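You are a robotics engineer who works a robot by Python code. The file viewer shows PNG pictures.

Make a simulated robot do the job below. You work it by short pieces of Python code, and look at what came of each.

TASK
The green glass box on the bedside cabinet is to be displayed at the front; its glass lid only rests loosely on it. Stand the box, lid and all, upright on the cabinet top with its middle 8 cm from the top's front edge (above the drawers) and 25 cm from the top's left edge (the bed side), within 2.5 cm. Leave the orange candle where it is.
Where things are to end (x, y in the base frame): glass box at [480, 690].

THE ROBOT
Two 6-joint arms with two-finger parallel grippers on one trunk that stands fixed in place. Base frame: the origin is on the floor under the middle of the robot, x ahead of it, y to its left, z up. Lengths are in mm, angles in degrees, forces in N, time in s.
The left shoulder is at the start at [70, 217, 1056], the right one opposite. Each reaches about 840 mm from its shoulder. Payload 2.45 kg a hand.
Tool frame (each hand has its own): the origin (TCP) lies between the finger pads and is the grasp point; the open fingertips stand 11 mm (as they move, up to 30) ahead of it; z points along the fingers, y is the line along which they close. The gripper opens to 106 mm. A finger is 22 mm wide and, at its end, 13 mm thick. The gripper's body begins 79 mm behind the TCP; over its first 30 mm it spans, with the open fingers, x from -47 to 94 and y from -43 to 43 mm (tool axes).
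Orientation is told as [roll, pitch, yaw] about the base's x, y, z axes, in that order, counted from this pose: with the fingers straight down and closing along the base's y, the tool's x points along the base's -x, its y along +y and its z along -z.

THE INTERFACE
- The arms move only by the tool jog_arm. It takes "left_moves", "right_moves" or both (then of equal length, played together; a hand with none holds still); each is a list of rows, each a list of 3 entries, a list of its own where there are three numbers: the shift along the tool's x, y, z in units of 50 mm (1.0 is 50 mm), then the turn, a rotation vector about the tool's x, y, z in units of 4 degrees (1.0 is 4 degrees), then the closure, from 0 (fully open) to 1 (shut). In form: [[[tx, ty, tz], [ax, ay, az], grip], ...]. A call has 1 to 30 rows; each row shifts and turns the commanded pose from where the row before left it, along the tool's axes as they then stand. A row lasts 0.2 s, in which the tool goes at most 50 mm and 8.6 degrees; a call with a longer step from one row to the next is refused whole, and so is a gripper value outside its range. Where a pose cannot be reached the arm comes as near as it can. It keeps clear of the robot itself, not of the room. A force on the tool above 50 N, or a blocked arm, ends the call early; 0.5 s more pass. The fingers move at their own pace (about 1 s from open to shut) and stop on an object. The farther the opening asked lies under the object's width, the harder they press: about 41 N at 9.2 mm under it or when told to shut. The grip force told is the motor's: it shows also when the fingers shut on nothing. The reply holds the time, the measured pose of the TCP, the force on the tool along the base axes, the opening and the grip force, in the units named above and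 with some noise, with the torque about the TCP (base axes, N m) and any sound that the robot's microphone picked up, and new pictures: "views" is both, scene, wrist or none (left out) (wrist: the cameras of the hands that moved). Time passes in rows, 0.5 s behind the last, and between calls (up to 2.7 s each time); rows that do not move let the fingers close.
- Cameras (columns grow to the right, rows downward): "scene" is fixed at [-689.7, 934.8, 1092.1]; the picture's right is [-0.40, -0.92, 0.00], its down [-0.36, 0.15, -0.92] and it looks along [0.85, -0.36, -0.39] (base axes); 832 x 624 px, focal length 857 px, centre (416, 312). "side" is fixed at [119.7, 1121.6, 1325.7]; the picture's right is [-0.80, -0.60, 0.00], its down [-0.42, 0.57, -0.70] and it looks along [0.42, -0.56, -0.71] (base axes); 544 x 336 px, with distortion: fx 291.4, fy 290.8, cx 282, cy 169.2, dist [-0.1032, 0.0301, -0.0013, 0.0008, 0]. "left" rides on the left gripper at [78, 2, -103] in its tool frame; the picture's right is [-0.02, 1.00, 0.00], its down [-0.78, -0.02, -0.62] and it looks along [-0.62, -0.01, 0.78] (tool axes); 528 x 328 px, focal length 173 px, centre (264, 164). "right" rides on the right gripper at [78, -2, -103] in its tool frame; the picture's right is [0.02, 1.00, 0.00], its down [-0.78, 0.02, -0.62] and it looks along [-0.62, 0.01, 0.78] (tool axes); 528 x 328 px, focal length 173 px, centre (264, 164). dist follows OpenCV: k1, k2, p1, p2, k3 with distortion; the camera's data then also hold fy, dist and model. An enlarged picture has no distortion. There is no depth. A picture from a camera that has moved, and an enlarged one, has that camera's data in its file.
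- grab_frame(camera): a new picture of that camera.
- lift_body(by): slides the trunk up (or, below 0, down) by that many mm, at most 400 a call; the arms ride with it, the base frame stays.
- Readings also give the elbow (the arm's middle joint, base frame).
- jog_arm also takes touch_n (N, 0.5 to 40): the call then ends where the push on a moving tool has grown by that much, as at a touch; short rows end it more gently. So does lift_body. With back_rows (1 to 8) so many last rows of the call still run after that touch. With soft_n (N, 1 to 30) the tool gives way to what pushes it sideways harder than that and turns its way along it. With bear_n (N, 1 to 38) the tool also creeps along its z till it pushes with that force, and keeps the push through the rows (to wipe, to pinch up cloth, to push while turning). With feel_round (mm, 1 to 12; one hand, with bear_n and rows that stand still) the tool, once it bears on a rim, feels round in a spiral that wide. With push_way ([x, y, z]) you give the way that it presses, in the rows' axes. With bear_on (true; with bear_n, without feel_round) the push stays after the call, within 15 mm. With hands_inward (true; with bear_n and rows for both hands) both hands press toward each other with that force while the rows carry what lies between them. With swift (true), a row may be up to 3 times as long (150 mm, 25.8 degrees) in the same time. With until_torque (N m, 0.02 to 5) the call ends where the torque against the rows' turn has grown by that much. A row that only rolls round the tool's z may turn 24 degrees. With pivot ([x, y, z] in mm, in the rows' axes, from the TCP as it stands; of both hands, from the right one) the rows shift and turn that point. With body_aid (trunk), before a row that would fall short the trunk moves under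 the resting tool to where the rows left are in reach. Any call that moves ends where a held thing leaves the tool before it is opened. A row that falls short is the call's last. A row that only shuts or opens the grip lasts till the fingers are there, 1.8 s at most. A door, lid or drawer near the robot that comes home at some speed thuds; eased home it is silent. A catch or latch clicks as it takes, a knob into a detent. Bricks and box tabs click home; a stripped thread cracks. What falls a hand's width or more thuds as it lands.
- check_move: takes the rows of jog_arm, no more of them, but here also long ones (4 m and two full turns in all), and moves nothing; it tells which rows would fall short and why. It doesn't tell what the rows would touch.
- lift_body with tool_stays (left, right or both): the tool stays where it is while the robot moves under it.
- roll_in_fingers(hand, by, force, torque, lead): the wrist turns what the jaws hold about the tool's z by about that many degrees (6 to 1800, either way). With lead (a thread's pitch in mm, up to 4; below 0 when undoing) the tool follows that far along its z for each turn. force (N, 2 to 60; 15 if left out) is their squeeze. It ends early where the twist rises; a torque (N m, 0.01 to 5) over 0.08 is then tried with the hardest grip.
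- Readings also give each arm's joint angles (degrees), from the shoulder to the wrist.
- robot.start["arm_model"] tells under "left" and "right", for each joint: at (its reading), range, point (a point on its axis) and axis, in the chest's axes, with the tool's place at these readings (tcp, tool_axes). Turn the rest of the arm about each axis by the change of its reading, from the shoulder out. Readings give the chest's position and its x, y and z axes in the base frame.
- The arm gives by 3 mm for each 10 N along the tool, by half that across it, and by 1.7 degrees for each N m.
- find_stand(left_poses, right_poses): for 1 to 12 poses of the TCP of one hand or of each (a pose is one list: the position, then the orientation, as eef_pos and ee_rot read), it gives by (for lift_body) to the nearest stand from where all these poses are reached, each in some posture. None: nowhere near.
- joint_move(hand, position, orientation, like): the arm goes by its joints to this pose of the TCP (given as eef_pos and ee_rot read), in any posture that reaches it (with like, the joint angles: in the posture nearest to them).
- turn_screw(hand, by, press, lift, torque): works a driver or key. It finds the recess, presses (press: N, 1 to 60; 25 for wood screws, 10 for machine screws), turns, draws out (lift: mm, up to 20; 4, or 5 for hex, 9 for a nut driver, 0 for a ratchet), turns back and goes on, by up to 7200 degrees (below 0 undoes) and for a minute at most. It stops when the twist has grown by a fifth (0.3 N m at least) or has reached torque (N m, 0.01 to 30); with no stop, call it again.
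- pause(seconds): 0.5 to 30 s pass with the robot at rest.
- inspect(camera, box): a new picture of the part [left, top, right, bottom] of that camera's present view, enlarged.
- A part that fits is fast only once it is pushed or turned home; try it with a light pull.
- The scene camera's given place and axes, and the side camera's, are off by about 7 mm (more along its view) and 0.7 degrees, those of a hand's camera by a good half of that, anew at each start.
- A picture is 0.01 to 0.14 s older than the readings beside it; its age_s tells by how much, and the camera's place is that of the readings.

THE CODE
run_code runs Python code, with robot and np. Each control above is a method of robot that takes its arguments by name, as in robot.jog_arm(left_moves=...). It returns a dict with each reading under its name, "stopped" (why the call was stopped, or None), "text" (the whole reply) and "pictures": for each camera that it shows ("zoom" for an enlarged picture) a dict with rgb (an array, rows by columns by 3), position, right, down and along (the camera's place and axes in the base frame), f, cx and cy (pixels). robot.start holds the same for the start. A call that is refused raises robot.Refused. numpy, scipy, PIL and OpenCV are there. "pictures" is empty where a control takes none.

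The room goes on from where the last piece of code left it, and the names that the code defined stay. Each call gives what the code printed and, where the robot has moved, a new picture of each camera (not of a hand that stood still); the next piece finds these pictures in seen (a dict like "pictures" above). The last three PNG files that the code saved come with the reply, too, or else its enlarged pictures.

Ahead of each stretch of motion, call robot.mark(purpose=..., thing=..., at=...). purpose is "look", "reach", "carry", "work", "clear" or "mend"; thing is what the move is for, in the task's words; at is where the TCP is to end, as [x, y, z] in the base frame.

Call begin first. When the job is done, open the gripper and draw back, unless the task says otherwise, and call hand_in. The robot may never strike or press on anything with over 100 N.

Request:
begin()

```text
The code runs in /workdir/runs/start0.
t: 0.0
left_eef_pos: [320.1, 347.9, 654.8]
left_ee_rot: [-0.1, 0.2, 0.0]
left_wrist_force: [0.0, -0.1, -0.6]
left_moment: [0.02, 0.0, 0.01]
left_finger_gap: 106.0
left_grip_force: 0.2
left_joint angles: [-34.1, 85.1, 0.0, 126.1, 64.8, -65.7, 40.1]
left_elbow: [80.1, 514.7, 1018.6]
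right_eef_pos: [640.5, -215.3, 773.7]
right_ee_rot: [-0.1, 0.1, -0.1]
right_wrist_force: [0.5, 0.5, 0.0]
right_moment: [0.01, 0.0, 0.0]
right_finger_gap: 105.9
right_grip_force: 0.0
right_joint angles: [53.6, 0.0, 0.0, 57.9, 0.0, -111.4, 0.0]
right_elbow: [324.2, -216.5, 905.5]
trunk travel left (down, up): [-528.0, 412.0]
chest position: [2.0, 1.3, 1056.3]
chest axes: [[1.0, 0.0, -0.0029], [0.0, 1.0, -0.001], [0.0029, 0.001, 1.0]]
at 0 s; pictures: scene, right, left, side
```

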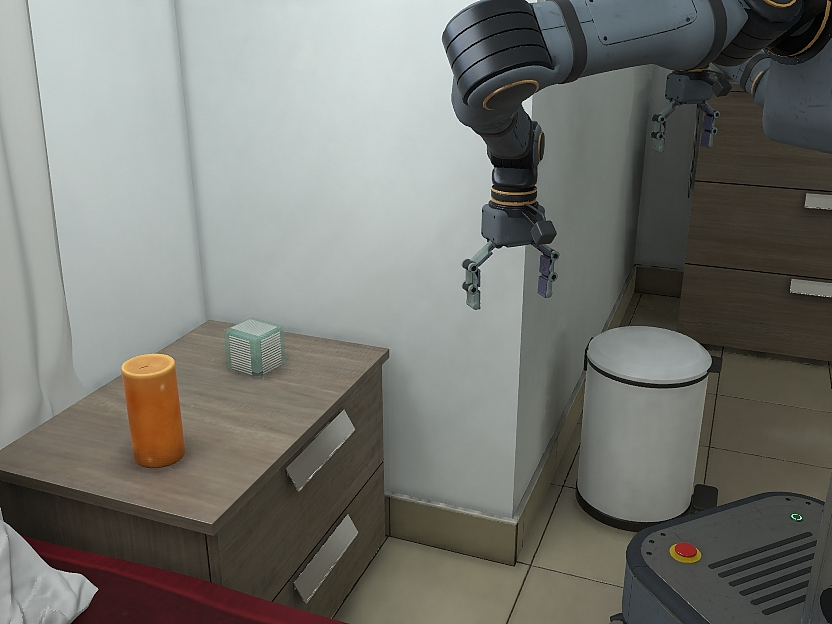

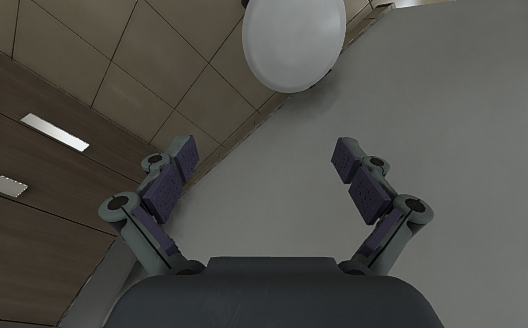

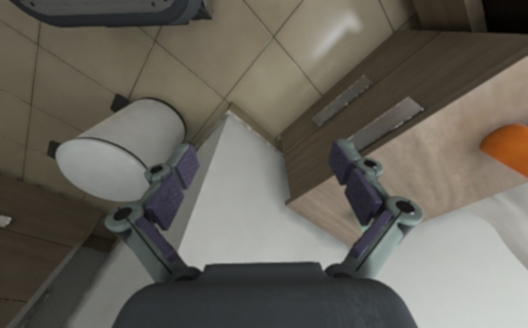

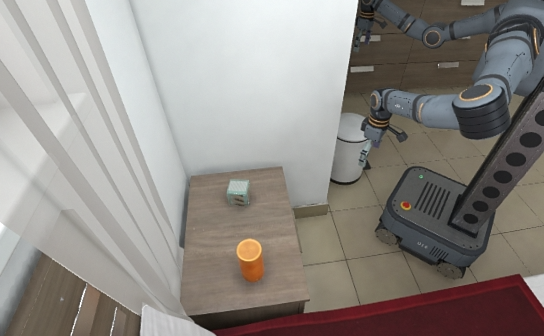

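```python
import json
from PIL import Image
print(robot.start.keys())
for k,p in robot.start['pictures'].items():
    print(k,{a:b for a,b in p.items() if a!='rgb'})
print(robot.start['arm_model']['left'])
z1=robot.inspect(camera='scene',box=[200,300,320,390])
z2=robot.inspect(camera='side',box=[205,170,275,215])
for z in (z1,z2):
    p=z['pictures']['zoom']; print({a:b for a,b in p.items() if a!='rgb'},p['rgb'].shape)
```

```text
dict_keys(['stopped', 'text', 't', 'left_eef_pos', 'left_ee_rot', 'left_wrist_force', 'left_moment', 'left_finger_gap', 'left_grip_force', 'left_joint angles', 'left_elbow', 'right_eef_pos', 'right_ee_rot', 'right_wrist_force', 'right_moment', 'right_finger_gap', 'right_grip_force', 'right_joint angles', 'right_elbow', 'trunk travel left (down, up)', 'chest position', 'chest axes', 'pictures', 'arm_model'])
scene {'position': array([-689.7,  934.8, 1092.1]), 'right': array([-0.3953, -0.9186,  0.    ]), 'down': array([-0.3554,  0.153 , -0.9221]), 'along': array([ 0.847 , -0.3645, -0.387 ]), 'f': 857.2, 'cx': 416.0, 'cy': 312.0, 'age_s': 0.107}
right {'position': array([ 563.1, -216.2,  877.5]), 'right': array([-0.0221,  0.9998, -0.0015]), 'down': array([0.7841, 0.0182, 0.6204]), 'along': array([ 0.6203,  0.0125, -0.7844]), 'f': 173.4, 'cx': 264.0, 'cy': 164.0, 'age_s': 0.08}
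left {'position': array([242.6, 350. , 758.4]), 'right': array([ 2.160e-02,  9.998e-01, -5.000e-04]), 'down': array([ 0.7843, -0.0166,  0.6203]), 'along': array([ 0.6201, -0.0138, -0.7844]), 'f': 173.4, 'cx': 264.0, 'cy': 164.0, 'age_s': 0.108}
side {'position': array([ 119.7, 1121.6, 1325.7]), 'right': array([-0.8019, -0.5974,  0.    ]), 'down': array([-0.4249,  0.5703, -0.703 ]), 'along': array([ 0.42  , -0.5638, -0.7112]), 'f': 291.4, 'cx': 282.0, 'cy': 169.2, 'fy': 290.8, 'dist': array([-0.1032,  0.0301, -0.0013,  0.0008,  0.    ]), 'model': 'radial', 'age_s': 0.098}
{'at': [-34.1, 85.1, 0.0, 126.11, 64.77, -65.66, 40.13], 'range': [[-66.0, 170.0], [-23.0, 147.0], [0.0, 0.0], [2.0, 144.0], [-164.0, 164.0], [-115.0, 55.0], [-172.0, 172.0]], 'point': [[67.0, 146.6, 0.8], [67.0, 215.6, 0.9], [62.7, 304.6, -5.4], [77.3, 512.2, -36.4], [162.7, 475.4, -90.1], [315.8, 346.8, -180.0], [316.0, 346.8, -235.0]], 'axis': [[0.0, -1.0, -0.001], [0.8297, 0.0006, -0.5582], [0.0, 0.0, 0.0], [-0.5562, -0.0845, -0.8267], [-0.6983, 0.5868, 0.4098], [-0.6446, -0.7645, -0.0037], [-0.0044, -0.0011, 1.0]], 'slides': [False, False, False, False, False, False, False], 'tcp': [316.7, 347.0, -397.0], 'tool_axes': [[-1.0, 0.0001, -0.0044], [0.0001, 1.0, 0.0011], [0.0044, 0.0011, -1.0]]}
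{'position': array([-689.7,  934.8, 1092.1]), 'right': array([-0.3953, -0.9186,  0.    ]), 'down': array([-0.3554,  0.153 , -0.9221]), 'along': array([ 0.847 , -0.3645, -0.387 ]), 'f': 5943.3, 'cx': 1497.6, 'cy': 83.2, 'age_s': 0.107} (624, 832, 3)
{'position': array([ 119.7, 1121.6, 1325.7]), 'right': array([-0.8019, -0.5974,  0.    ]), 'down': array([-0.4249,  0.5703, -0.703 ]), 'along': array([ 0.42  , -0.5638, -0.7112]), 'f': 2127.3, 'cx': 581.5, 'cy': -6.2, 'age_s': 0.098} (333, 544, 3)
at 0 s; pictures: 002_zoom.png, 003_zoom.png
```

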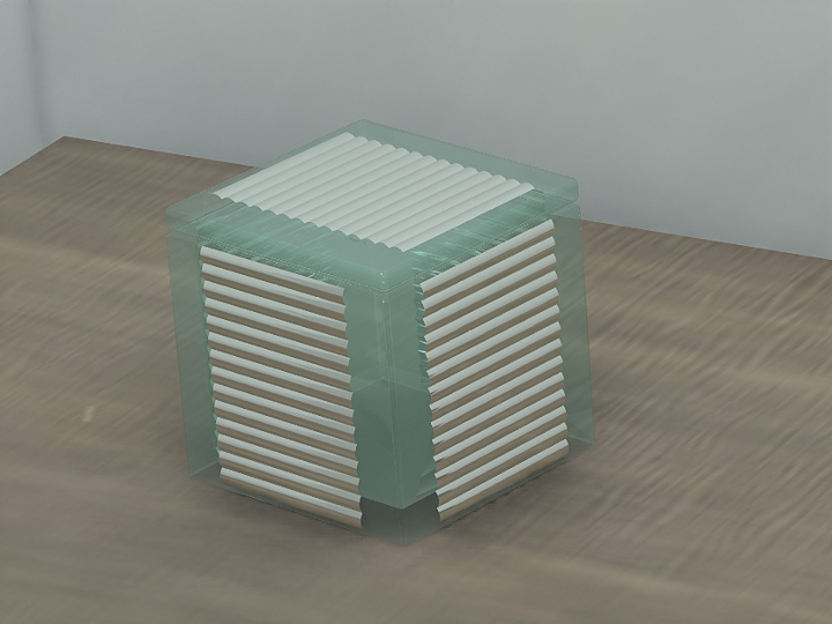

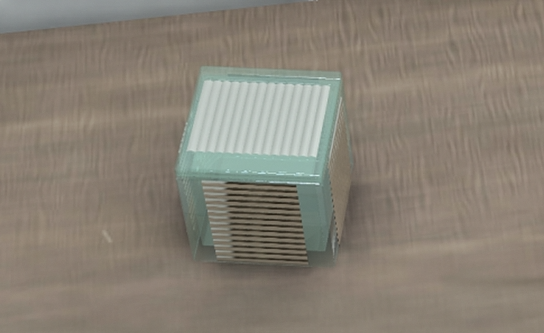

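```python
import cv2
def ray(p,uv):
    u,v=uv
    if p.get('dist') is not None:
        K=np.array([[p['f'],0,p['cx']],[0,p['fy'],p['cy']],[0,0,1]])
        x,y=cv2.undistortPoints(np.array([[[u,v]]],float),K,np.array(p['dist']))[0,0]
    else:
        x=(u-p['cx'])/p['f']; y=(v-p['cy'])/p['f']
    d=p['right']*x+p['down']*y+p['along']
    return np.array(p['position'],float),d/np.linalg.norm(d)
def tri(*obs):
    A=np.zeros((3,3));b=np.zeros(3);R=[]
    for p,uv in obs:
        o,d=ray(p,uv);M=np.eye(3)-np.outer(d,d);A+=M;b+=M@o;R.append((o,M))
    X=np.linalg.solve(A,b)
    return X.round(1),[round(float(np.linalg.norm(M@(X-o))),1) for o,M in R]
def onz(p,uv,z):
    o,d=ray(p,uv);return (o+d*(z-o[2])/d[2]).round(1)
def proj(p,X):
    v=np.array(X,float)-p['position'];x=v@p['right']/(v@p['along']);y=v@p['down']/(v@p['along'])
    if p.get('dist') is not None:
        k1,k2,p1,p2,k3=p['dist'];r2=x*x+y*y;s=1+k1*r2+k2*r2*r2
        x,y=x*s+2*p1*x*y+p2*(r2+2*x*x),y*s+p1*(r2+2*y*y)+2*p2*x*y
        return np.array([p['cx']+p['f']*x,p['cy']+p['fy']*y])
    return np.array([p['cx']+p['f']*x,p['cy']+p['f']*y])
S=robot.start['pictures'];A=z1['pictures']['zoom'];B=z2['pictures']['zoom']
print('box top')
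for a,b in [((165,210),(177,168)),((360,119),(203,66)),((578,180),(342,71)),((385,268),(324,175))]:
    print(tri((A,a),(B,b)))
print('box bottom')
for a,b in [((190,477),(193,262)),((403,546),(335,266))]:
    print(tri((A,a),(B,b)))
print('cab')
print(tri((S['scene'],(389,349)),(S['side'],(282,167)),(S['left'],(286,203))))
print(tri((S['scene'],(209,320)),(S['side'],(190,176))))
print(tri((S['scene'],(213,526)),(S['side'],(309,299))))
print('candle',tri((S['scene'],(149,365)),(S['side'],(249,249))))
z3=robot.inspect(camera='side',box=[160,150,330,330])
z4=robot.inspect(camera='scene',box=[0,290,420,605])
z5=robot.inspect(camera='left',box=[264,80,528,260])
```

```text
box top
(array([701.1, 693.5, 488.2]), [10.2, 10.2])
(array([739.1, 634.8, 488.7]), [10.4, 10.4])
(array([677.2, 593.4, 489.2]), [10.2, 10.2])
(array([636.1, 653.4, 491.7]), [9.4, 9.4])
box bottom
(array([702.2, 694.2, 411.7]), [9.1, 9.1])
(array([637.3, 653.6, 415. ]), [10.0, 10.0])
cab
(array([658.1, 405.1, 420. ]), [10.1, 9.7, 3.1])
(array([957.2, 678.1, 404. ]), [10.6, 10.6])
(array([251.4, 809.4, 412.8]), [5.7, 5.7])
candle (array([449.6, 845.2, 561.9]), [7.5, 7.5])
at 0 s; pictures: 004_zoom.png, 005_zoom.png, 006_zoom.png
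```

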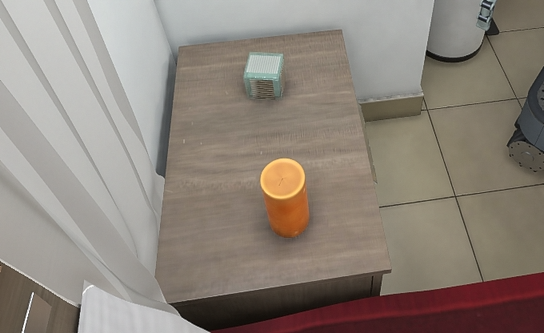

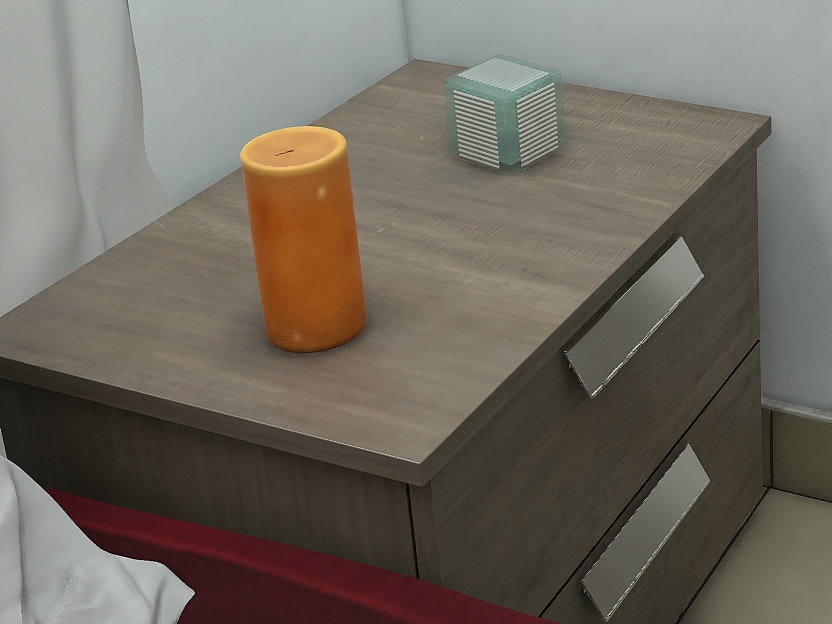

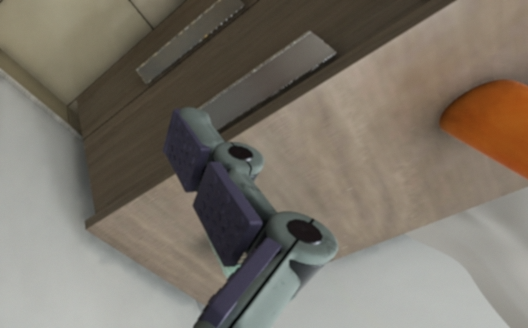

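```python
z6=robot.inspect(camera='scene',box=[420,170,620,320])
z7=robot.inspect(camera='side',box=[335,105,435,180])
z8=robot.inspect(camera='scene',box=[560,0,832,400])
from scipy.spatial.transform import Rotation as Rot
R0=np.diag([-1.,1,-1])
def R_of(rpy): return Rot.from_euler('xyz',rpy,degrees=True).as_matrix()@R0
def rpy_of(R): return Rot.from_matrix(R@R0.T).as_euler('xyz',degrees=True)
for th in (0,30,40,45,50,60,70):
    for flip in (0,1):
        R=R_of([0,-th,33.5]); R2=R_of([0,-th,45])
        if flip: R=R@np.diag([-1,-1,1]);R2=R2@np.diag([-1,-1,1])
        r=robot.find_stand(left_poses=[[688,644,448,*rpy_of(R)],[688,644,490,*rpy_of(R)],[480,690,448,*rpy_of(R2)]])
        print(th,flip,R[:,2].round(2),r['text'])
```

```text
0 0 [ 0.  0. -1.] by: None
0 1 [ 0.  0. -1.] by: None
30 0 [ 0.42  0.28 -0.87] by: None
30 1 [ 0.42  0.28 -0.87] by: None
40 0 [ 0.54  0.35 -0.77] by: None
40 1 [ 0.54  0.35 -0.77] by: None
45 0 [ 0.59  0.39 -0.71] by: None
45 1 [ 0.59  0.39 -0.71] by: None
50 0 [ 0.64  0.42 -0.64] by: None
50 1 [ 0.64  0.42 -0.64] by: None
60 0 [ 0.72  0.48 -0.5 ] by: None
60 1 [ 0.72  0.48 -0.5 ] by: None
70 0 [ 0.78  0.52 -0.34] by: None
70 1 [ 0.78  0.52 -0.34] by: None
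at 0 s; pictures: scene, side, 007_zoom.png, 008_zoom.png, 009_zoom.png
```

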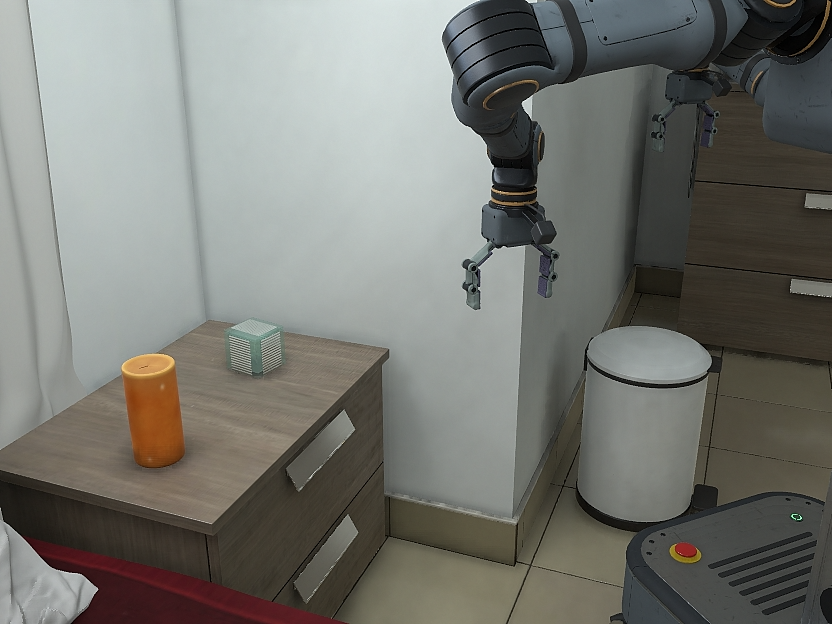

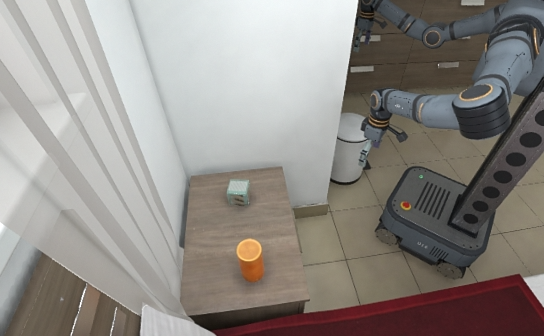

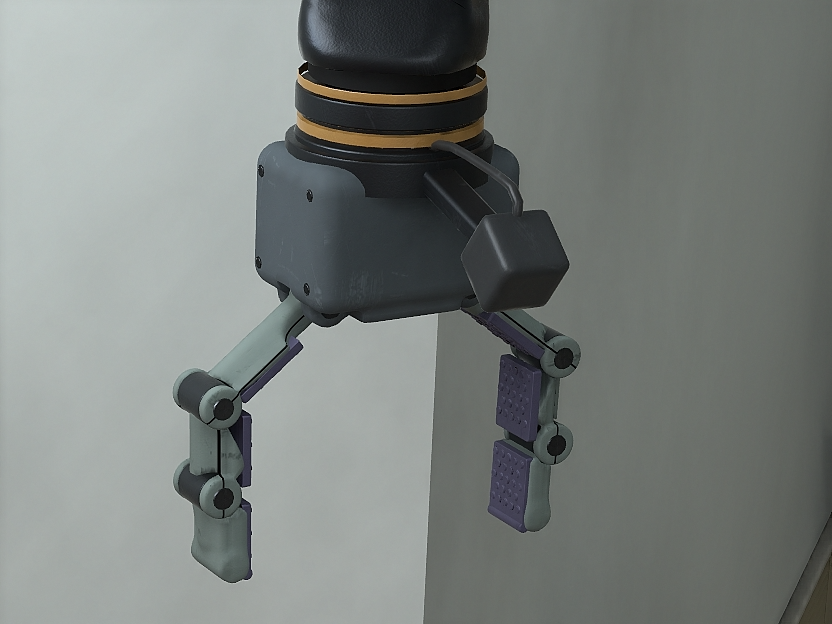

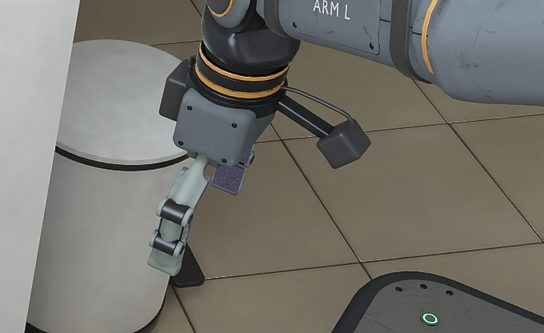

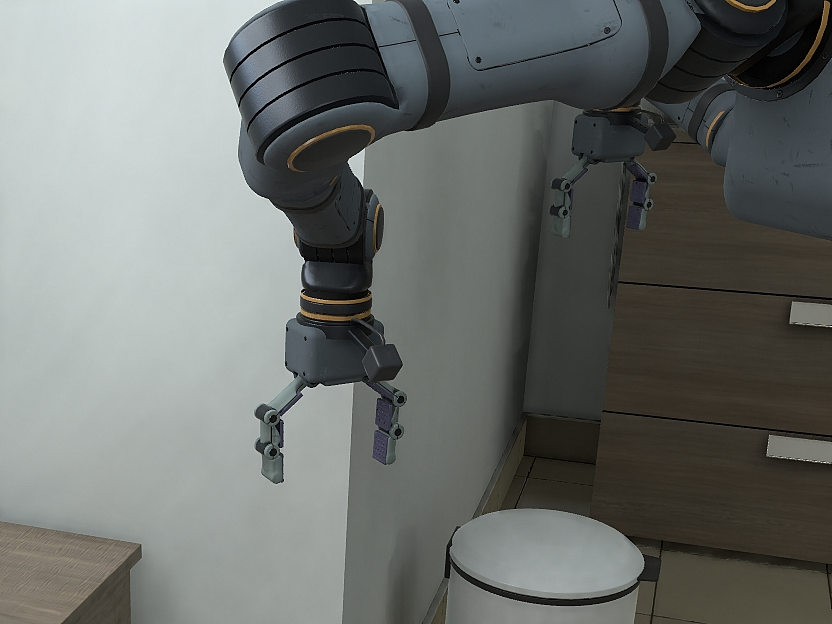

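```python
from scipy.optimize import least_squares
def mk(side):
    M=robot.start['arm_model'][side]
    return dict(at=np.array(M['at']),rg=np.array(M['range']),P=np.array(M['point']),A=np.array(M['axis']),tcp=np.array(M['tcp']),T=np.array(M['tool_axes']).T)
AM={s:mk(s) for s in('left','right')}
C0=np.array(robot.start['chest position']);CA=np.array(robot.start['chest axes']).T
def fk(q,dz=0,side='left',full=False):
    M=AM[side];R=np.eye(3);t=np.zeros(3);pts=[]
    for i in range(7):
        pts.append(R@M['P'][i]+t)
        if i==2: continue
        Ri=Rot.from_rotvec(M['A'][i]/np.linalg.norm(M['A'][i])*np.radians(q[i]-M['at'][i])).as_matrix()
        t=R@(M['P'][i]-Ri@M['P'][i])+t;R=R@Ri
    c=C0+[0,0,dz]
    p=CA@(R@M['tcp']+t)+c;Rt=CA@R@M['T']
    if full: return p,Rt,[CA@x+c for x in pts]
    return p,Rt
print(fk(AM['left']['at']))
idx=[0,1,3,4,5,6]
def ik(p,R,dz,q0,side='left'):
    M=AM[side]
    def f(x):
        q=np.zeros(7);q[idx]=x;pp,RR=fk(q,dz,side)
        return np.r_[pp-p,300*Rot.from_matrix(RR@R.T).as_rotvec()]
    lo,hi=M['rg'][idx].T
    s=least_squares(f,np.clip(np.array(q0)[idx],lo+.01,hi-.01),bounds=(lo,hi))
    q=np.zeros(7);q[idx]=s.x
    return q.round(1),round(float(np.linalg.norm(s.fun)),1)
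for e in (2,10,20,30,40,60):
    q=AM['left']['at'].copy();q[3]=e;p,R,pts=fk(q,full=True);print(e,np.linalg.norm(pts[5]-pts[1]),pts[1].round(),np.linalg.norm(p-pts[5]))
for th in (45,50,55,60,70,80):
  for dz in(-300,-400,-480):
    R=R_of([0,-th,33.5]);R2=R_of([0,-th,45])
    print(th,dz,ik(np.array([688,644,448]),R,dz,[50,45,0,30,20,-30,10]),ik(np.array([480,690,448]),R2,dz,[40,55,0,50,20,-30,10]))
```

```text
(array([317.5487 , 347.903  , 658.03457]), array([[-1.00001276e+00,  1.03190000e-04,  1.50000000e-03],
       [ 9.56000000e-05,  1.00000110e+00,  1.00000000e-04],
       [-1.50010000e-03,  9.97100000e-05, -1.00001386e+00]]))
2 621.0573542747175 [  69.  217. 1057.] 217.00262187892386
10 622.9160039600218 [  69.  217. 1057.] 217.00258619520437
20 620.9787515494738 [  69.  217. 1057.] 217.0025587567084
30 614.3230460892025 [  69.  217. 1057.] 217.00255307485588
40 602.9997795558385 [  69.  217. 1057.] 217.0025697684094
60 566.7321273162481 [  69.  217. 1057.] 217.00266079279845
45 -300 (array([ 57. ,  34.6,   0. ,  24.6,  15.5, -41.8,   3.5]), 0.0) (array([-27. ,  90. ,   0. ,  83.2,  44.9, -35.3,  71.3]), 5.8)
45 -400 (array([ 57.1,  37.7,   0. ,  41.3,  15.6, -58.6,   6. ]), 0.0) (array([ -9.1,  90. ,   0. ,  82.5,  56.5, -51.3,  53.2]), 33.6)
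45 -480 (array([ 65.5,  38.1,   0. ,  42.7,  12.9, -67.2,   4.2]), 0.0) (array([  5.8,  90. ,   0. ,  82.1,  60.3, -64.3,  43.3]), 35.5)
50 -300 (array([ 49. ,  35.3,   0. ,  34.5,  16.2, -39.4,   7.9]), 0.0) (array([-29.8,  90. ,   0. ,  84.9,  31.7, -34. ,  84.3]), 8.7)
50 -400 (array([ 50.7,  38.9,   0. ,  48.4,  16.8, -55. ,   9.4]), 0.0) (array([-11.8,  90. ,   0. ,  84.5,  48. , -48.3,  61.6]), 41.1)
50 -480 (array([ 58.5,  39.7,   0. ,  50.6,  15.3, -64.2,   7.3]), 0.0) (array([  3.7,  90. ,   0. ,  84. ,  54.8, -61. ,  48.6]), 46.0)
55 -300 (array([ 43.6,  35.7,   0. ,  39.9,  15.1, -35.1,  12.1]), 0.0) (array([-32.7,  90. ,   0. ,  86.5,  17.8, -34.3,  97.9]), 9.2)
55 -400 (array([ 45.3,  39.9,   0. ,  53.5,  16.8, -50.5,  13. ]), 0.0) (array([-15. ,  90. ,   0. ,  86.5,  37.5, -46. ,  72. ]), 46.7)
55 -480 (array([ 52.7,  41.1,   0. ,  56.5,  16.5, -60. ,  10.6]), 0.0) (array([  1.1,  90. ,   0. ,  86. ,  47.9, -57.9,  55.3]), 55.2)
60 -300 (array([ 39.7,  35.7,   0. ,  43. ,  12.3, -29.8,  16.7]), 0.0) (array([-35.7,  90. ,   0. ,  87.8,   4.8, -36.2, 110.5]), 7.3)
60 -400 (array([ 40.8,  40.5,   0. ,  57.1,  15.5, -45.3,  16.8]), 0.0) (array([-18.7,  90. ,   0. ,  88.4,  25.5, -44.8,  83.9]), 49.8)
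60 -480 (array([ 47.5,  42.4,   0. ,  61. ,  16.5, -55.1,  14. ]), 0.0) (array([ -2.1,  90. ,   0. ,  88. ,  39.5, -55.3,  63.6]), 62.7)
70 -300 (array([ 34.8,  35. ,   0. ,  44.6,  -1.3, -18. ,  31.5]), 0.0) (array([-32.9,  81. ,   0. ,  89. , -15.6, -41. , 117.8]), 0.0)
70 -400 (array([ 34. ,  41. ,   0. ,  61. ,   8.4, -33.9,  26.4]), 0.0) (array([-26.7,  90. ,   0. ,  91.1,   0.6, -46.7, 108.1]), 48.1)
70 -480 (array([ 39.1,  44. ,   0. ,  66.6,  12.9, -44. ,  22.2]), 0.0) (array([-10.3,  90. ,   0. ,  91.7,  17.9, -52.4,  84.9]), 71.1)
80 -300 (array([ 33.9,  33.3,   0. ,  40.1, -60.7,  -8.2,  89.6]), 0.0) (array([-24.5,  66.7,   0. ,  85.8, -36.5, -41.7, 118.3]), 0.0)
80 -400 (array([ 29.9,  40. ,   0. ,  60.8,  -8.5, -22.3,  43.1]), 0.0) (array([-33.9,  90. ,   0. ,  92. , -18.9, -52.7, 126.6]), 36.6)
80 -480 (array([ 33.3,  44.2,   0. ,  68.5,   2.8, -32.2,  33.7]), 0.0) (array([-19.7,  90. ,   0. ,  93.4,  -5.6, -54.1, 107.6]), 68.7)
at 0 s; pictures: none, as the robot has not moved
```

```python
def draw(p,segs,name,scale=1):
    im=np.ascontiguousarray(p['rgb'].copy())
    if scale!=1: im=cv2.resize(im,None,fx=scale,fy=scale,interpolation=cv2.INTER_CUBIC)
    for a,b in segs:
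        ua=(proj(p,a))*scale;ub=(proj(p,b))*scale
        cv2.line(im,tuple(int(round(x)) for x in ua),tuple(int(round(x)) for x in ub),(255,0,0),1,cv2.LINE_AA)
    Image.fromarray(im).save(name)
def cub(c,R,lo,hi):
    import itertools
    V={k:np.array(c)+R@np.array([(lo,hi)[k[i]][i] for i in range(3)]) for k in itertools.product((0,1),repeat=3)}
    return [(V[a],V[b]) for a in V for b in V if a<b and sum(x!=y for x,y in zip(a,b))==1]
def fing(p,R): return cub(p,R,[-11,53,-20],[11,66,11])+cub(p,R,[-11,-66,-20],[11,-53,11])
st=robot.start
segs=fing(st['left_eef_pos'],R_of(st['left_ee_rot']))+fing(st['right_eef_pos'],R_of(st['right_ee_rot']))
draw(z6['pictures']['zoom'],segs,'a.png');draw(z7['pictures']['zoom'],segs,'b.png',1.5);draw(z8['pictures']['zoom'],segs,'c.png')
for th in (50,55,60):
  for dz in(-220,-240,-260,-280):
    R=R_of([0,-th,33.5]);R2=R_of([0,-th,45])
    print(th,dz,ik(np.array([688,644,446]),R,dz,[50,45,0,30,20,-30,10]),ik(np.array([480,690,446]),R2,dz,[10,55,0,70,20,-30,40]),ik(np.array([480,690,476]),R2,dz,[10,55,0,70,20,-30,40]))
for th in (50,55,60):
    print(th,robot.find_stand(left_poses=[[688,644,446,0,-th,33.5]])['text'],robot.find_stand(left_poses=[[480,690,446,0,-th,45]])['text'],robot.find_stand(left_poses=[[688,644,446,0,-th,33.5],[480,690,446,0,-th,45]])['text'])
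```

```text
50 -220 (array([ 55.5,  31.9,   0. ,  10.9,  17.4, -21.1,   1.1]), 14.3) (array([-10.8,  61.7,   0. ,  76.1,  20.8, -36. ,  60. ]), 0.0) (array([-15.9,  69.6,   0. ,  80.6,  24.6, -37.1,  66.1]), 0.0)
50 -240 (array([ 57.5,  32.3,   0. ,  10.9,  16.9, -23.1,   0.7]), 6.8) (array([-14. ,  66.7,   0. ,  79.2,  23.3, -37. ,  63.7]), 0.0) (array([-21.1,  77. ,   0. ,  83.3,  27.3, -36.4,  72.8]), 0.0)
50 -260 (array([ 58.1,  32.8,   0. ,  13.2,  16.2, -26.3,   1.3]), 0.0) (array([-18.2,  72.9,   0. ,  82. ,  25.9, -37. ,  69. ]), 0.0) (array([-31.6,  90. ,   0. ,  84.9,  29.3, -32.7,  87.3]), 3.0)
50 -280 (array([ 51.1,  34.2,   0. ,  27.6,  16. , -34.5,   6.2]), 0.0) (array([-26. ,  83.1,   0. ,  84.5,  28.5, -34.8,  79.4]), 0.0) (array([-28.5,  90. ,   0. ,  84.9,  33.3, -34.9,  82.3]), 12.3)
55 -220 (array([ 53.8,  31.5,   0. ,  10.9,  17.6, -14.8,   1.8]), 10.1) (array([-12.7,  60.5,   0. ,  76.9,   9.4, -33.3,  69.7]), 0.0) (array([-18. ,  68.6,   0. ,  81.7,  13. , -35.2,  76.2]), 0.0)
55 -240 (array([ 55.7,  31.9,   0. ,  10.9,  17.3, -16.7,   1.1]), 2.0) (array([-16. ,  65.6,   0. ,  80.2,  11.8, -34.7,  73.6]), 0.0) (array([-23.4,  76.2,   0. ,  84.5,  15. , -35.3,  83.7]), 0.0)
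55 -260 (array([ 48.1,  33.3,   0. ,  26.3,  15. , -25.4,   8.2]), 0.0) (array([-20.3,  72. ,   0. ,  83.2,  14.1, -35.4,  79.3]), 0.0) (array([-34.5,  90. ,   0. ,  86.4,  15.3, -33.4, 100.9]), 3.0)
55 -280 (array([ 45.2,  34.5,   0. ,  34.1,  14.8, -30.6,  10.7]), 0.0) (array([-28.3,  82.4,   0. ,  85.8,  15.5, -34.6,  91.1]), 0.0) (array([-31.5,  90. ,   0. ,  86.5,  19.5, -35. ,  95.8]), 13.1)
60 -220 (array([52. , 31. ,  0. , 10.9, 16.6, -8.3,  3.6]), 7.9) (array([-13.7,  58.5,   0. ,  77. ,  -3.2, -31.5,  79.7]), 0.0) (array([-18.9,  66.4,   0. ,  82.1,   0.7, -34.3,  85.3]), 0.0)
60 -240 (array([ 50.3,  31.7,   0. ,  16.6,  14.2, -12.6,   7.1]), 0.0) (array([-17. ,  63.5,   0. ,  80.5,  -0.5, -33.5,  83. ]), 0.0) (array([-23.9,  73.6,   0. ,  85.1,   2.8, -35.5,  92. ]), 0.0)
60 -260 (array([ 43.7,  33.2,   0. ,  30.4,  11.7, -20.5,  13.7]), 0.0) (array([-21.1,  69.7,   0. ,  83.7,   1.8, -35. ,  88.2]), 0.0) (array([-37.3,  90. ,   0. ,  87.7,   2.6, -35.6, 113.3]), 0.6)
60 -280 (array([ 41.1,  34.4,   0. ,  37.4,  11.8, -25.4,  15.6]), 0.0) (array([-27.7,  78.8,   0. ,  86.5,   3.5, -35.7,  97.8]), 0.0) (array([-34.6,  90. ,   0. ,  87.8,   6.3, -36.7, 108.6]), 11.5)
50 by: -400.0 by: -200.0 by: None
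55 by: -500.0 by: -200.0 by: None
60 by: -500.0 by: -200.0 by: None
at 0 s; pictures: scene, side, a.png, b.png, c.png
```

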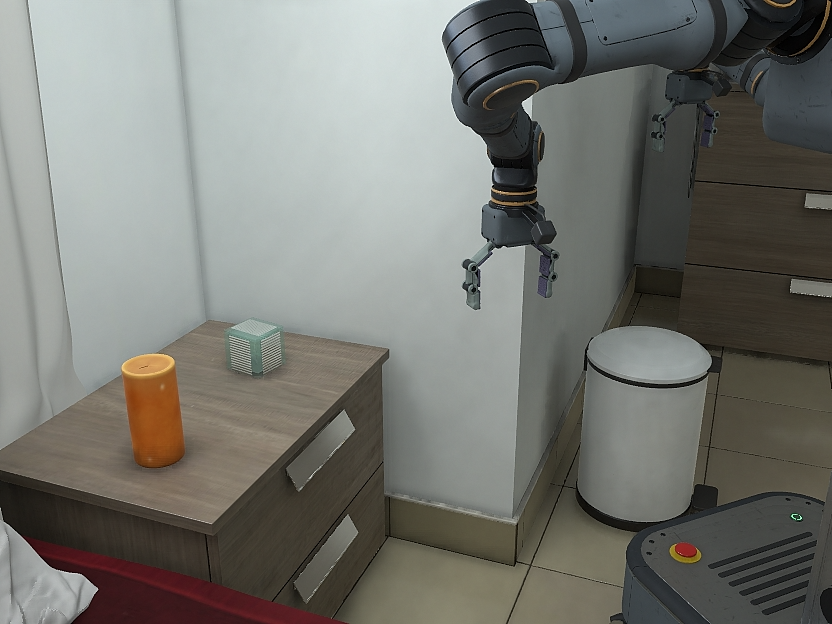

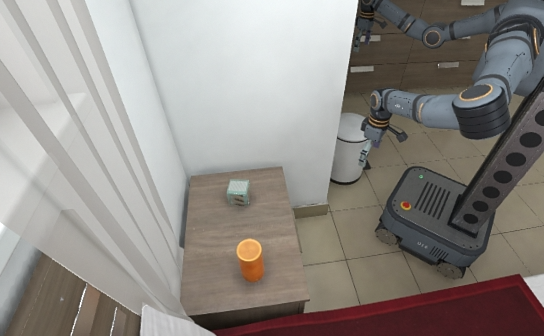

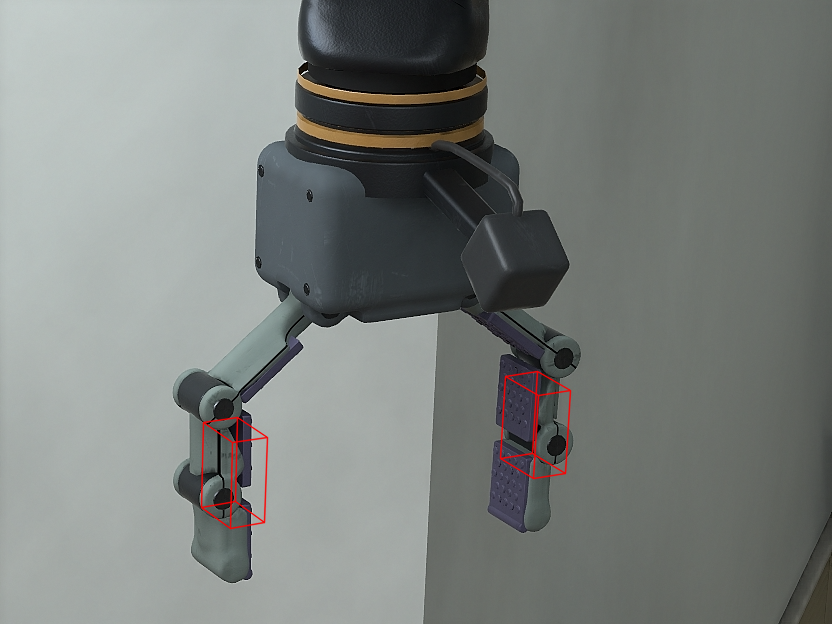

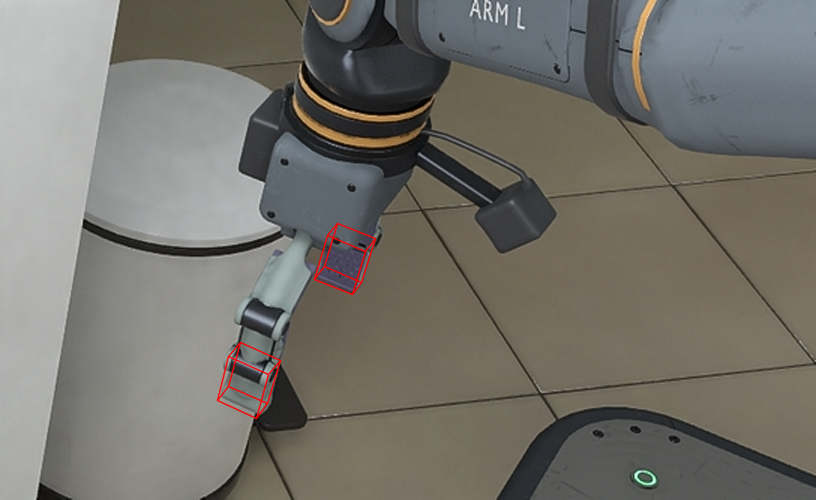

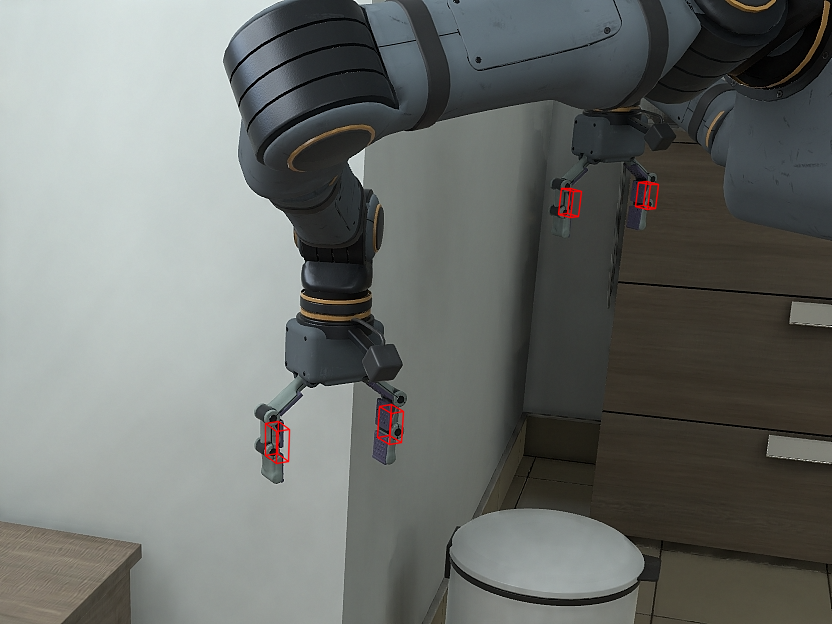

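```python
Z={k:v['pictures']['zoom'] for k,v in dict(z1=z1,z2=z2,z3=z3,z4=z4,z5=z5,z6=z6,z7=z7,z8=z8).items()}
def corr(p,c):
    q=dict(p);Rr=Rot.from_rotvec(np.radians(c[3:])).as_matrix()
    q['position']=p['position']+c[:3]
    for k in('right','down','along'):q[k]=Rr@p[k]
    return q
pl=np.array(st['left_eef_pos']);pr=np.array(st['right_eef_pos'])
known=[]
for s in(1,-1):
    X=pl+[0,s*59,-11];known+=[('scene',Z['z6'],proj(Z['z6'],X)+[-12,56],X,1.0),('side',Z['z7'],proj(Z['z7'],X)+[0,0.5],X,1.0)]
    X=pr+[0,s*59,-11];known+=[('scene',Z['z8'],proj(Z['z8'],X)+[-9.5,20.5],X,2.0)]
free={
 'FR':[('scene',Z['z4'],(771,117)),('side',Z['z3'],(341,29.5)),('left',Z['z5'],(86,228))],
 'BR':[('scene',Z['z4'],(414,59)),('side',Z['z3'],(179,46))],
 'FL':[('scene',Z['z4'],(420,465)),('side',Z['z3'],(391.5,269))],
 'cand':[('scene',Z['z4'],(294,147)),('side',Z['z3'],(283,177))],
}
boxobs=[('scene',A,(165,208),(1,1,1)),('scene',A,(360,118),(1,-1,1)),('scene',A,(579,178),(-1,-1,1)),
 ('scene',A,(190,477),(1,1,0)),('scene',A,(403,547),(-1,1,0)),('scene',A,(596,444),(-1,-1,0)),
 ('side',B,(176,169),(1,1,1)),('side',B,(202,66),(1,-1,1)),('side',B,(343,71),(-1,-1,1)),('side',B,(326,176),(-1,1,1)),
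 ('side',B,(192,262),(1,1,0)),('side',B,(335,267),(-1,1,0))]
def boxpt(b,k):
    cx,cy,z0,w,h,yaw=b;c,s=np.cos(np.radians(yaw)),np.sin(np.radians(yaw))
    return np.array([cx+(c*k[0]-s*k[1])*w/2,cy+(s*k[0]+c*k[1])*w/2,z0+k[2]*h])
def rmm(p,uv,X):
    return (proj(p,X)-uv)*((X-p['position'])@p['along'])/p['f']
names=['scene','side','left']
def res(x):
    C={n:x[6*i:6*i+6] for i,n in enumerate(names)};b=x[18:24];P=x[24:].reshape(-1,3);r=[]
    for n in names:
        k=.55 if n=='left' else 1
        r+=list(C[n][:3]/(5*k))+list(C[n][3:]/(.5*k))
    for n,p,uv,X,s in known:r+=list(rmm(corr(p,C[n]),uv,X)/s)
    for (k,o),X in zip(free.items(),P):
        for n,p,uv in o:r+=list(rmm(corr(p,C[n]),uv,X)/1.5)
        if k!='cand':r.append((X[2]-b[2])/.5)
    for n,p,uv,k in boxobs:r+=list(rmm(corr(p,C[n]),uv,boxpt(b,k))/.8)
    return np.array(r)
x0=np.r_[np.zeros(18),688,644,413,72,76,33.5,658,405,415,957,678,415,251,809,415,450,845,562]
sol=least_squares(res,x0);x=sol.x
sd=np.sqrt(np.diag(np.linalg.inv(sol.jac.T@sol.jac)))
np.set_printoptions(suppress=True,linewidth=160)
print(x[:18].reshape(3,6).round(2));print('box',x[18:24].round(1),sd[18:24].round(1));print(x[24:].reshape(-1,3).round(1));print(sol.fun.round(1))
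CC={n:x[6*i:6*i+6] for i,n in enumerate(names)};box=x[18:24].copy()
sc=corr(S['scene'],CC['scene']);sd_=corr(S['side'],CC['side'])
print('wall corner',onz(sc,(516,565),0),onz(sd_,(328,213),0),onz(S['left'],(226,99),0))
print('wall far',onz(sc,(635,292),0), [onz(S['right'],u,0) for u in[(385,5),(200,163),(270,97)]])
print('bin top',tri((sc,(648,345)),(S['left'],(103,168)),(S['right'],(295,35))))
print('bed rail',tri((sc,(211,583)),(sd_,(303,312))))
```

```text
[[ 2.7   4.17  3.93 -0.39 -0.61 -0.41]
 [ 2.24  2.77 -2.76 -0.28  0.2   0.02]
 [ 0.7   0.63  1.    0.04 -0.11  0.04]]
box [674.8 646.5 439.3  72.5  73.4  33.9] [2.7 1.7 2.3 0.5 0.6 0.4]
[[651.6 404.7 439.2]
 [924.7 681.3 439.3]
 [244.5 810.7 439.3]
 [439.3 846.4 584.8]]
[ 0.5  0.8  0.8 -0.8 -1.2 -0.8  0.4  0.6 -0.6 -0.6  0.4  0.   0.3  0.2  0.4  0.2 -0.4  0.1 -0.2 -0.2 -0.1 -0.1  0.9  0.1 -0.7 -0.4 -0.1  0.3  0.4  0.1 -0.4
 -0.4  0.6 -0.1  0.1  0.2 -0.2 -0.1 -0.4  0.1  0.2 -0.1 -0.1 -0.4  0.2  0.2 -0.1  0.  -0.  -0.   0.1 -0.5  1.1  1.2 -0.   0.3 -0.3 -0.8  0.6  0.2  0.3 -0.
 -0.9  0.6  1.2  0.3 -1.5 -1.  -1.2 -2.   0.6  2.1  0.1 -0.5  0.7]
wall corner [495.1 202.6   0. ] [488.2 190.1   0. ] [482.3 180.9   0. ]
wall far [1650.5 -954.7    0. ] [array([489.2, 233.1,   0. ]), array([1258.4, -613.6,    0. ]), array([ 834.3, -181.9,    0. ])]
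bin top (array([ 574.2, -139.7,  368.4]), [13.3, 14.3, 4.6])
bed rail (array([254.2, 821.3, 341.2]), [3.1, 3.1])
at 0 s; pictures: none, as the robot has not moved
```

```python
G=np.array([675,646.5,471.]);T=np.array([479.5,690,471.])
for th in (48,52,56):
  for dz in(-200,-220,-240,-260):
    R=R_of([0,-th,34]);R2=R_of([0,-th,45])
    print(th,dz,ik(G,R,dz,[50,45,0,30,20,-30,10]),ik(G-110*R[:,2],R,dz,[50,45,0,30,20,-30,10]),ik(T+[0,0,20],R2,dz,[10,55,0,70,20,-30,40]))
from scipy.spatial.transform import Slerp
th=52;Rg=R_of([0,-th,34]);PG=G-110*Rg[:,2];print(PG)
sl=Slerp([0,1],Rot.from_matrix([R_of(st['left_ee_rot']),Rg]))
for dz in(0,-120,-240):
  q=AM['left']['at']
  for s in np.linspace(0,1,11):
    p=pl+(PG-pl)*s;q,e=ik(p,sl(min(1,s/.8)).as_matrix(),dz,q);print(dz,round(s,1),p.round(),q,e,fk(q,dz,full=True)[2][3].round())
```

```text
48 -200 (array([ 56.2,  32.8,   0. ,  10.9,  18.2, -24.1,   0.3]), 6.3) (array([ 17.8,  46.1,   0. ,  75.4,  22.3, -53.9,  29.2]), 0.0) (array([-14. ,  68.4,   0. ,  79.4,  28.2, -38.2,  61.1]), 0.0)
48 -220 (array([ 54.4,  33.5,   0. ,  17. ,  17.5, -29. ,   2.3]), 0.0) (array([ 18.3,  47.8,   0. ,  77.4,  23.7, -56.4,  29.5]), 0.0) (array([-18.5,  75. ,   0. ,  82. ,  31.1, -37.7,  66.5]), 0.0)
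48 -240 (array([ 48.9,  34.8,   0. ,  28.9,  17.4, -36. ,   6.5]), 0.0) (array([ 19.1,  49.3,   0. ,  79.2,  25. , -58.8,  29.7]), 0.0) (array([-31.3,  90. ,   0. ,  84.3,  33.9, -32.4,  83.1]), 0.3)
48 -260 (array([ 46.9,  35.9,   0. ,  35.2,  17.6, -40.5,   8.2]), 0.0) (array([ 20.2,  50.8,   0. ,  80.7,  26.3, -61.2,  29.6]), 0.0) (array([-28.2,  90. ,   0. ,  84.2,  37.7, -34.7,  78.3]), 9.5)
52 -200 (array([ 54.8,  32.5,   0. ,  10.9,  18.8, -19.1,   0.4]), 2.1) (array([ 13.4,  46.6,   0. ,  78.1,  18.7, -49.1,  34.3]), 0.0) (array([-16.1,  68. ,   0. ,  80.5,  19.4, -36. ,  69.2]), 0.0)
52 -220 (array([ 47. ,  33.9,   0. ,  26.4,  16.8, -27.8,   7.4]), 0.0) (array([ 13.7,  48.5,   0. ,  80.3,  20.3, -51.6,  34.7]), 0.0) (array([-21. ,  75. ,   0. ,  83.3,  21.8, -35.9,  75.6]), 0.0)
52 -240 (array([ 44. ,  35.1,   0. ,  34.3,  16.6, -32.9,  10.1]), 0.0) (array([ 14.2,  50.4,   0. ,  82.2,  22. , -53.9,  34.9]), 0.0) (array([-33.5,  90. ,   0. ,  85.5,  22.6, -32.4,  94.1]), 1.1)
52 -260 (array([ 42.4,  36.3,   0. ,  39.8,  16.8, -37.1,  11.5]), 0.0) (array([ 14.9,  52.2,   0. ,  83.9,  23.6, -56.2,  35. ]), 0.0) (array([-30.5,  90. ,   0. ,  85.5,  26.7, -34.2,  89. ]), 11.0)
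56 -200 (array([ 49.4,  32.4,   0. ,  17.2,  16.9, -16.6,   5.2]), 0.0) (array([  9.7,  46.5,   0. ,  79.9,  13.6, -44.4,  39.8]), 0.0) (array([-17.5,  66.9,   0. ,  81.2,   9.9, -34.7,  77.1]), 0.0)
56 -220 (array([ 42.9,  33.9,   0. ,  30.6,  14.7, -24.2,  11.6]), 0.0) (array([  9.7,  48.7,   0. ,  82.3,  15.5, -46.9,  40.2]), 0.0) (array([-22.3,  73.9,   0. ,  84.1,  12. , -35.3,  83.7]), 0.0)
56 -240 (array([ 40.3,  35.2,   0. ,  37.6,  14.7, -29.1,  13.9]), 0.0) (array([  9.9,  50.9,   0. ,  84.5,  17.4, -49.2,  40.6]), 0.0) (array([-35.8,  90. ,   0. ,  86.7,  11.6, -33.4, 104.9]), 0.4)
56 -260 (array([ 38.9,  36.4,   0. ,  42.8,  15. , -33.1,  15.1]), 0.0) (array([ 10.3,  53.1,   0. ,  86.3,  19.4, -51.4,  40.8]), 0.0) (array([-32.9,  90. ,   0. ,  86.8,  15.6, -34.8,  99.8]), 10.9)
[603.13804255 598.02849766 538.72276229]
0 0.0 [320. 348. 655.] [-29.6  74.4   0.  125.1  60.7 -74.5  35.1] 0.0 [ 55. 504. 973.]
0 0.1 [348. 373. 643.] [-29.3  72.3   0.  121.2  54.8 -69.6  36.6] 0.0 [ 50. 500. 963.]
0 0.2 [377. 398. 632.] [-27.   66.5   0.  116.8  47.3 -67.   36.5] 0.0 [ 41. 490. 938.]
0 0.3 [405. 423. 620.] [-23.9  59.8   0.  111.7  39.4 -64.1  35.8] 0.0 [ 35. 474. 908.]
0 0.4 [433. 448. 608.] [-20.1  53.2   0.  105.8  31.6 -59.9  35.3] 0.0 [ 35. 455. 879.]
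0 0.5 [462. 473. 597.] [-15.7  47.    0.   98.9  23.9 -54.3  35.5] 0.0 [ 42. 435. 853.]
0 0.6 [490. 498. 585.] [-10.7  41.4   0.   90.7  16.1 -47.5  37. ] 0.0 [ 57. 414. 832.]
0 0.7 [518. 523. 574.] [ -4.7  36.4   0.   80.8   7.5 -39.3  40.3] 0.0 [ 79. 394. 816.]
0 0.8 [547. 548. 562.] [  2.7  32.    0.   68.3  -3.6 -29.8  47.3] 0.0 [110. 375. 806.]
0 0.9 [575. 573. 550.] [ 13.5  30.2   0.   52.4  -0.4 -23.   38.9] 0.0 [158. 367. 814.]
0 1.0 [603. 598. 539.] [ 31.7  28.2   0.   23.6   6.7 -10.3  23. ] 0.0 [232. 358. 849.]
-120 0.0 [320. 348. 655.] [-14.   90.1   0.  131.1  81.3 -83.1  41.9] 32.2 [ 98. 515. 930.]
-120 0.1 [348. 373. 643.] [-16.1  90.1   0.  127.5  74.8 -77.7  43.9] 34.7 [ 98. 515. 929.]
-120 0.2 [377. 398. 632.] [-18.7  90.    0.  123.9  68.1 -71.3  47. ] 34.3 [ 97. 515. 927.]
-120 0.3 [405. 423. 620.] [-21.7  90.    0.  120.4  60.7 -64.3  51.5] 30.3 [ 96. 515. 926.]
-120 0.4 [433. 448. 608.] [-25.   90.    0.  116.8  52.4 -56.8  57.8] 22.0 [ 96. 515. 924.]
-120 0.5 [462. 473. 597.] [-28.4  90.    0.  113.1  43.1 -49.5  66.2] 9.0 [ 95. 515. 923.]
-120 0.6 [490. 498. 585.] [-19.5  71.3   0.  108.   31.4 -53.5  57.5] 0.0 [ 65. 499. 837.]
-120 0.7 [518. 523. 574.] [-11.1  57.    0.  100.5  20.  -52.6  51.9] 0.0 [ 67. 467. 772.]
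-120 0.8 [547. 548. 562.] [ -4.2  47.5   0.   91.4   9.4 -47.2  51.3] 0.0 [ 84. 436. 734.]
-120 0.9 [575. 573. 550.] [  4.8  42.7   0.   79.7  10.9 -43.1  41.7] 0.0 [117. 419. 721.]
-120 1.0 [603. 598. 539.] [ 14.8  38.7   0.   65.9  12.5 -38.   32.1] 0.0 [157. 403. 720.]
-240 0.0 [320. 348. 655.] [  11.7   90.1    0.   131.4   98.4 -102.5   42.1] 33.8 [ 98. 515. 823.]
-240 0.1 [348. 373. 643.] [  8.9  90.1   0.  128.2  90.6 -97.9  42. ] 39.9 [ 98. 515. 822.]
-240 0.2 [377. 398. 632.] [  5.8  90.    0.  125.   83.  -92.3  42.9] 44.0 [ 98. 515. 820.]
-240 0.3 [405. 423. 620.] [  2.2  90.    0.  122.   75.5 -85.7  45. ] 45.5 [ 98. 515. 818.]
-240 0.4 [433. 448. 608.] [ -1.8  90.    0.  118.9  67.7 -78.2  48.5] 43.8 [ 99. 515. 816.]
-240 0.5 [462. 473. 597.] [ -6.3  90.    0.  115.9  59.4 -70.1  53.6] 38.4 [ 98. 515. 814.]
-240 0.6 [490. 498. 585.] [-11.   90.    0.  112.7  50.2 -61.7  60.8] 28.3 [ 98. 515. 811.]
-240 0.7 [518. 523. 574.] [-15.7  90.    0.  109.3  39.9 -53.7  70.2] 12.8 [ 97. 515. 809.]
-240 0.8 [547. 548. 562.] [ -7.9  72.7   0.  104.3  26.3 -55.4  63.6] 0.0 [ 86. 501. 725.]
-240 0.9 [575. 573. 550.] [  4.2  58.5   0.   93.9  23.8 -56.2  46.5] 0.0 [110. 471. 664.]
-240 1.0 [603. 598. 539.] [ 14.2  50.4   0.   82.2  22.  -53.9  34.9] 0.0 [144. 446. 640.]
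at 0 s; pictures: none, as the robot has not moved
```

```python
def rows_from(p0,Ra,poses):
    rows=[];p=np.array(p0,float);R=Ra
    for pn,Rn,g in poses:
        rows.append([list(map(float,R.T@(pn-p)/50)),list(map(float,np.degrees(Rot.from_matrix(R.T@Rn).as_rotvec())/4)),float(g)])
        p,R=np.array(pn,float),Rn
    return rows
ss=lambda s:s*s*(3-2*s)
def line(p0,Ra,p1,Rb,n,g):
    sl=Slerp([0,1],Rot.from_matrix([Ra,Rb]))
    return [(np.array(p0)+(np.array(p1)-p0)*ss(i/n),sl(ss(i/n)).as_matrix(),g) for i in range(1,n+1)]
def pose(r): return np.array(r['left_eef_pos']),R_of(r['left_ee_rot'])
PG=G-130*Rg[:,2]
p0,Ra=pose(st)
rows=rows_from(p0,Ra,line(p0,Ra,PG,Rg,15,0))
c=robot.check_move(left_moves=rows);print(c['text'])
print({k:v for k,v in c.items() if k!='text'})
```

```text
every row is in reach
{'stopped': None, 'every row is in reach': '', 'pictures': {}}
at 0 s; pictures: scene, side
```

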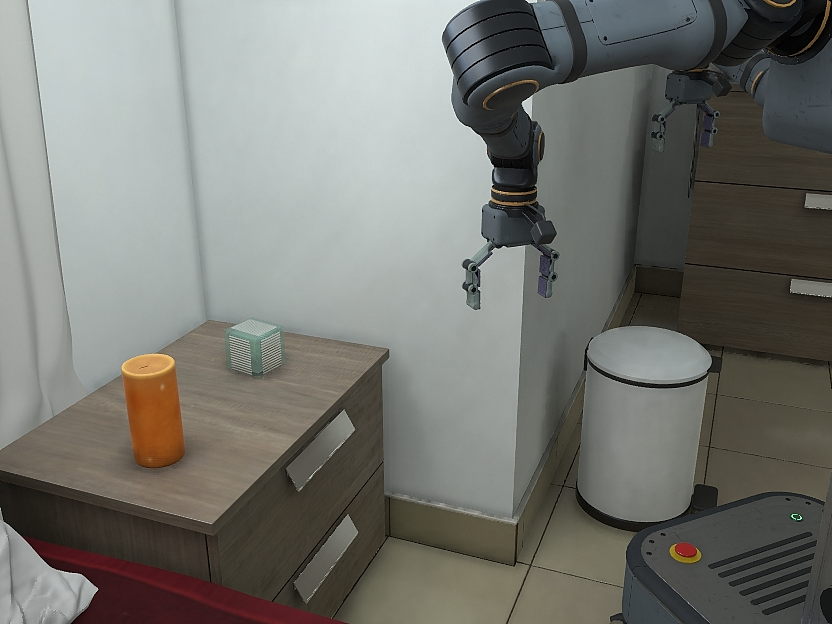

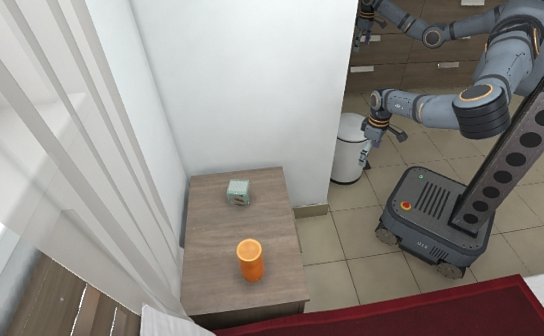

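```python
robot.mark(purpose='reach',thing='green glass box',at=[float(v) for v in G])
r1=robot.jog_arm(left_moves=rows);print(r1['text'])
```

```text
t: 4.2
left_eef_pos: [591.4, 590.4, 555.5]
left_ee_rot: [-0.1, -52.2, 34.0]
left_wrist_force: [-0.3, 0.3, 0.0]
left_moment: [0.0, -0.02, 0.04]
left_finger_gap: 106.0
left_grip_force: 0.1
left_joint angles: [18.3, 30.8, 0.0, 46.4, 3.9, -20.9, 33.0]
left_elbow: [176.2, 371.5, 822.8]
right_eef_pos: [640.3, -215.1, 773.8]
right_ee_rot: [-0.1, 0.1, -0.1]
right_wrist_force: [0.5, 0.2, 0.7]
right_moment: [-0.01, 0.01, -0.01]
right_finger_gap: 105.9
right_grip_force: 0.0
right_joint angles: [53.5, 0.0, 0.0, 58.2, -0.1, -111.6, 0.0]
right_elbow: [326.2, -213.7, 904.0]
left joints allow a turn about the tool's z of: [200.0, -140.0]
trunk travel left (down, up): [-528.0, 412.0]
chest position: [4.1, 1.0, 1055.8]
chest axes: [[1.0, 0.0, -0.0035], [0.0, 1.0, -0.001], [0.0035, 0.001, 1.0]]
at 4 s; pictures: scene, left, side
```

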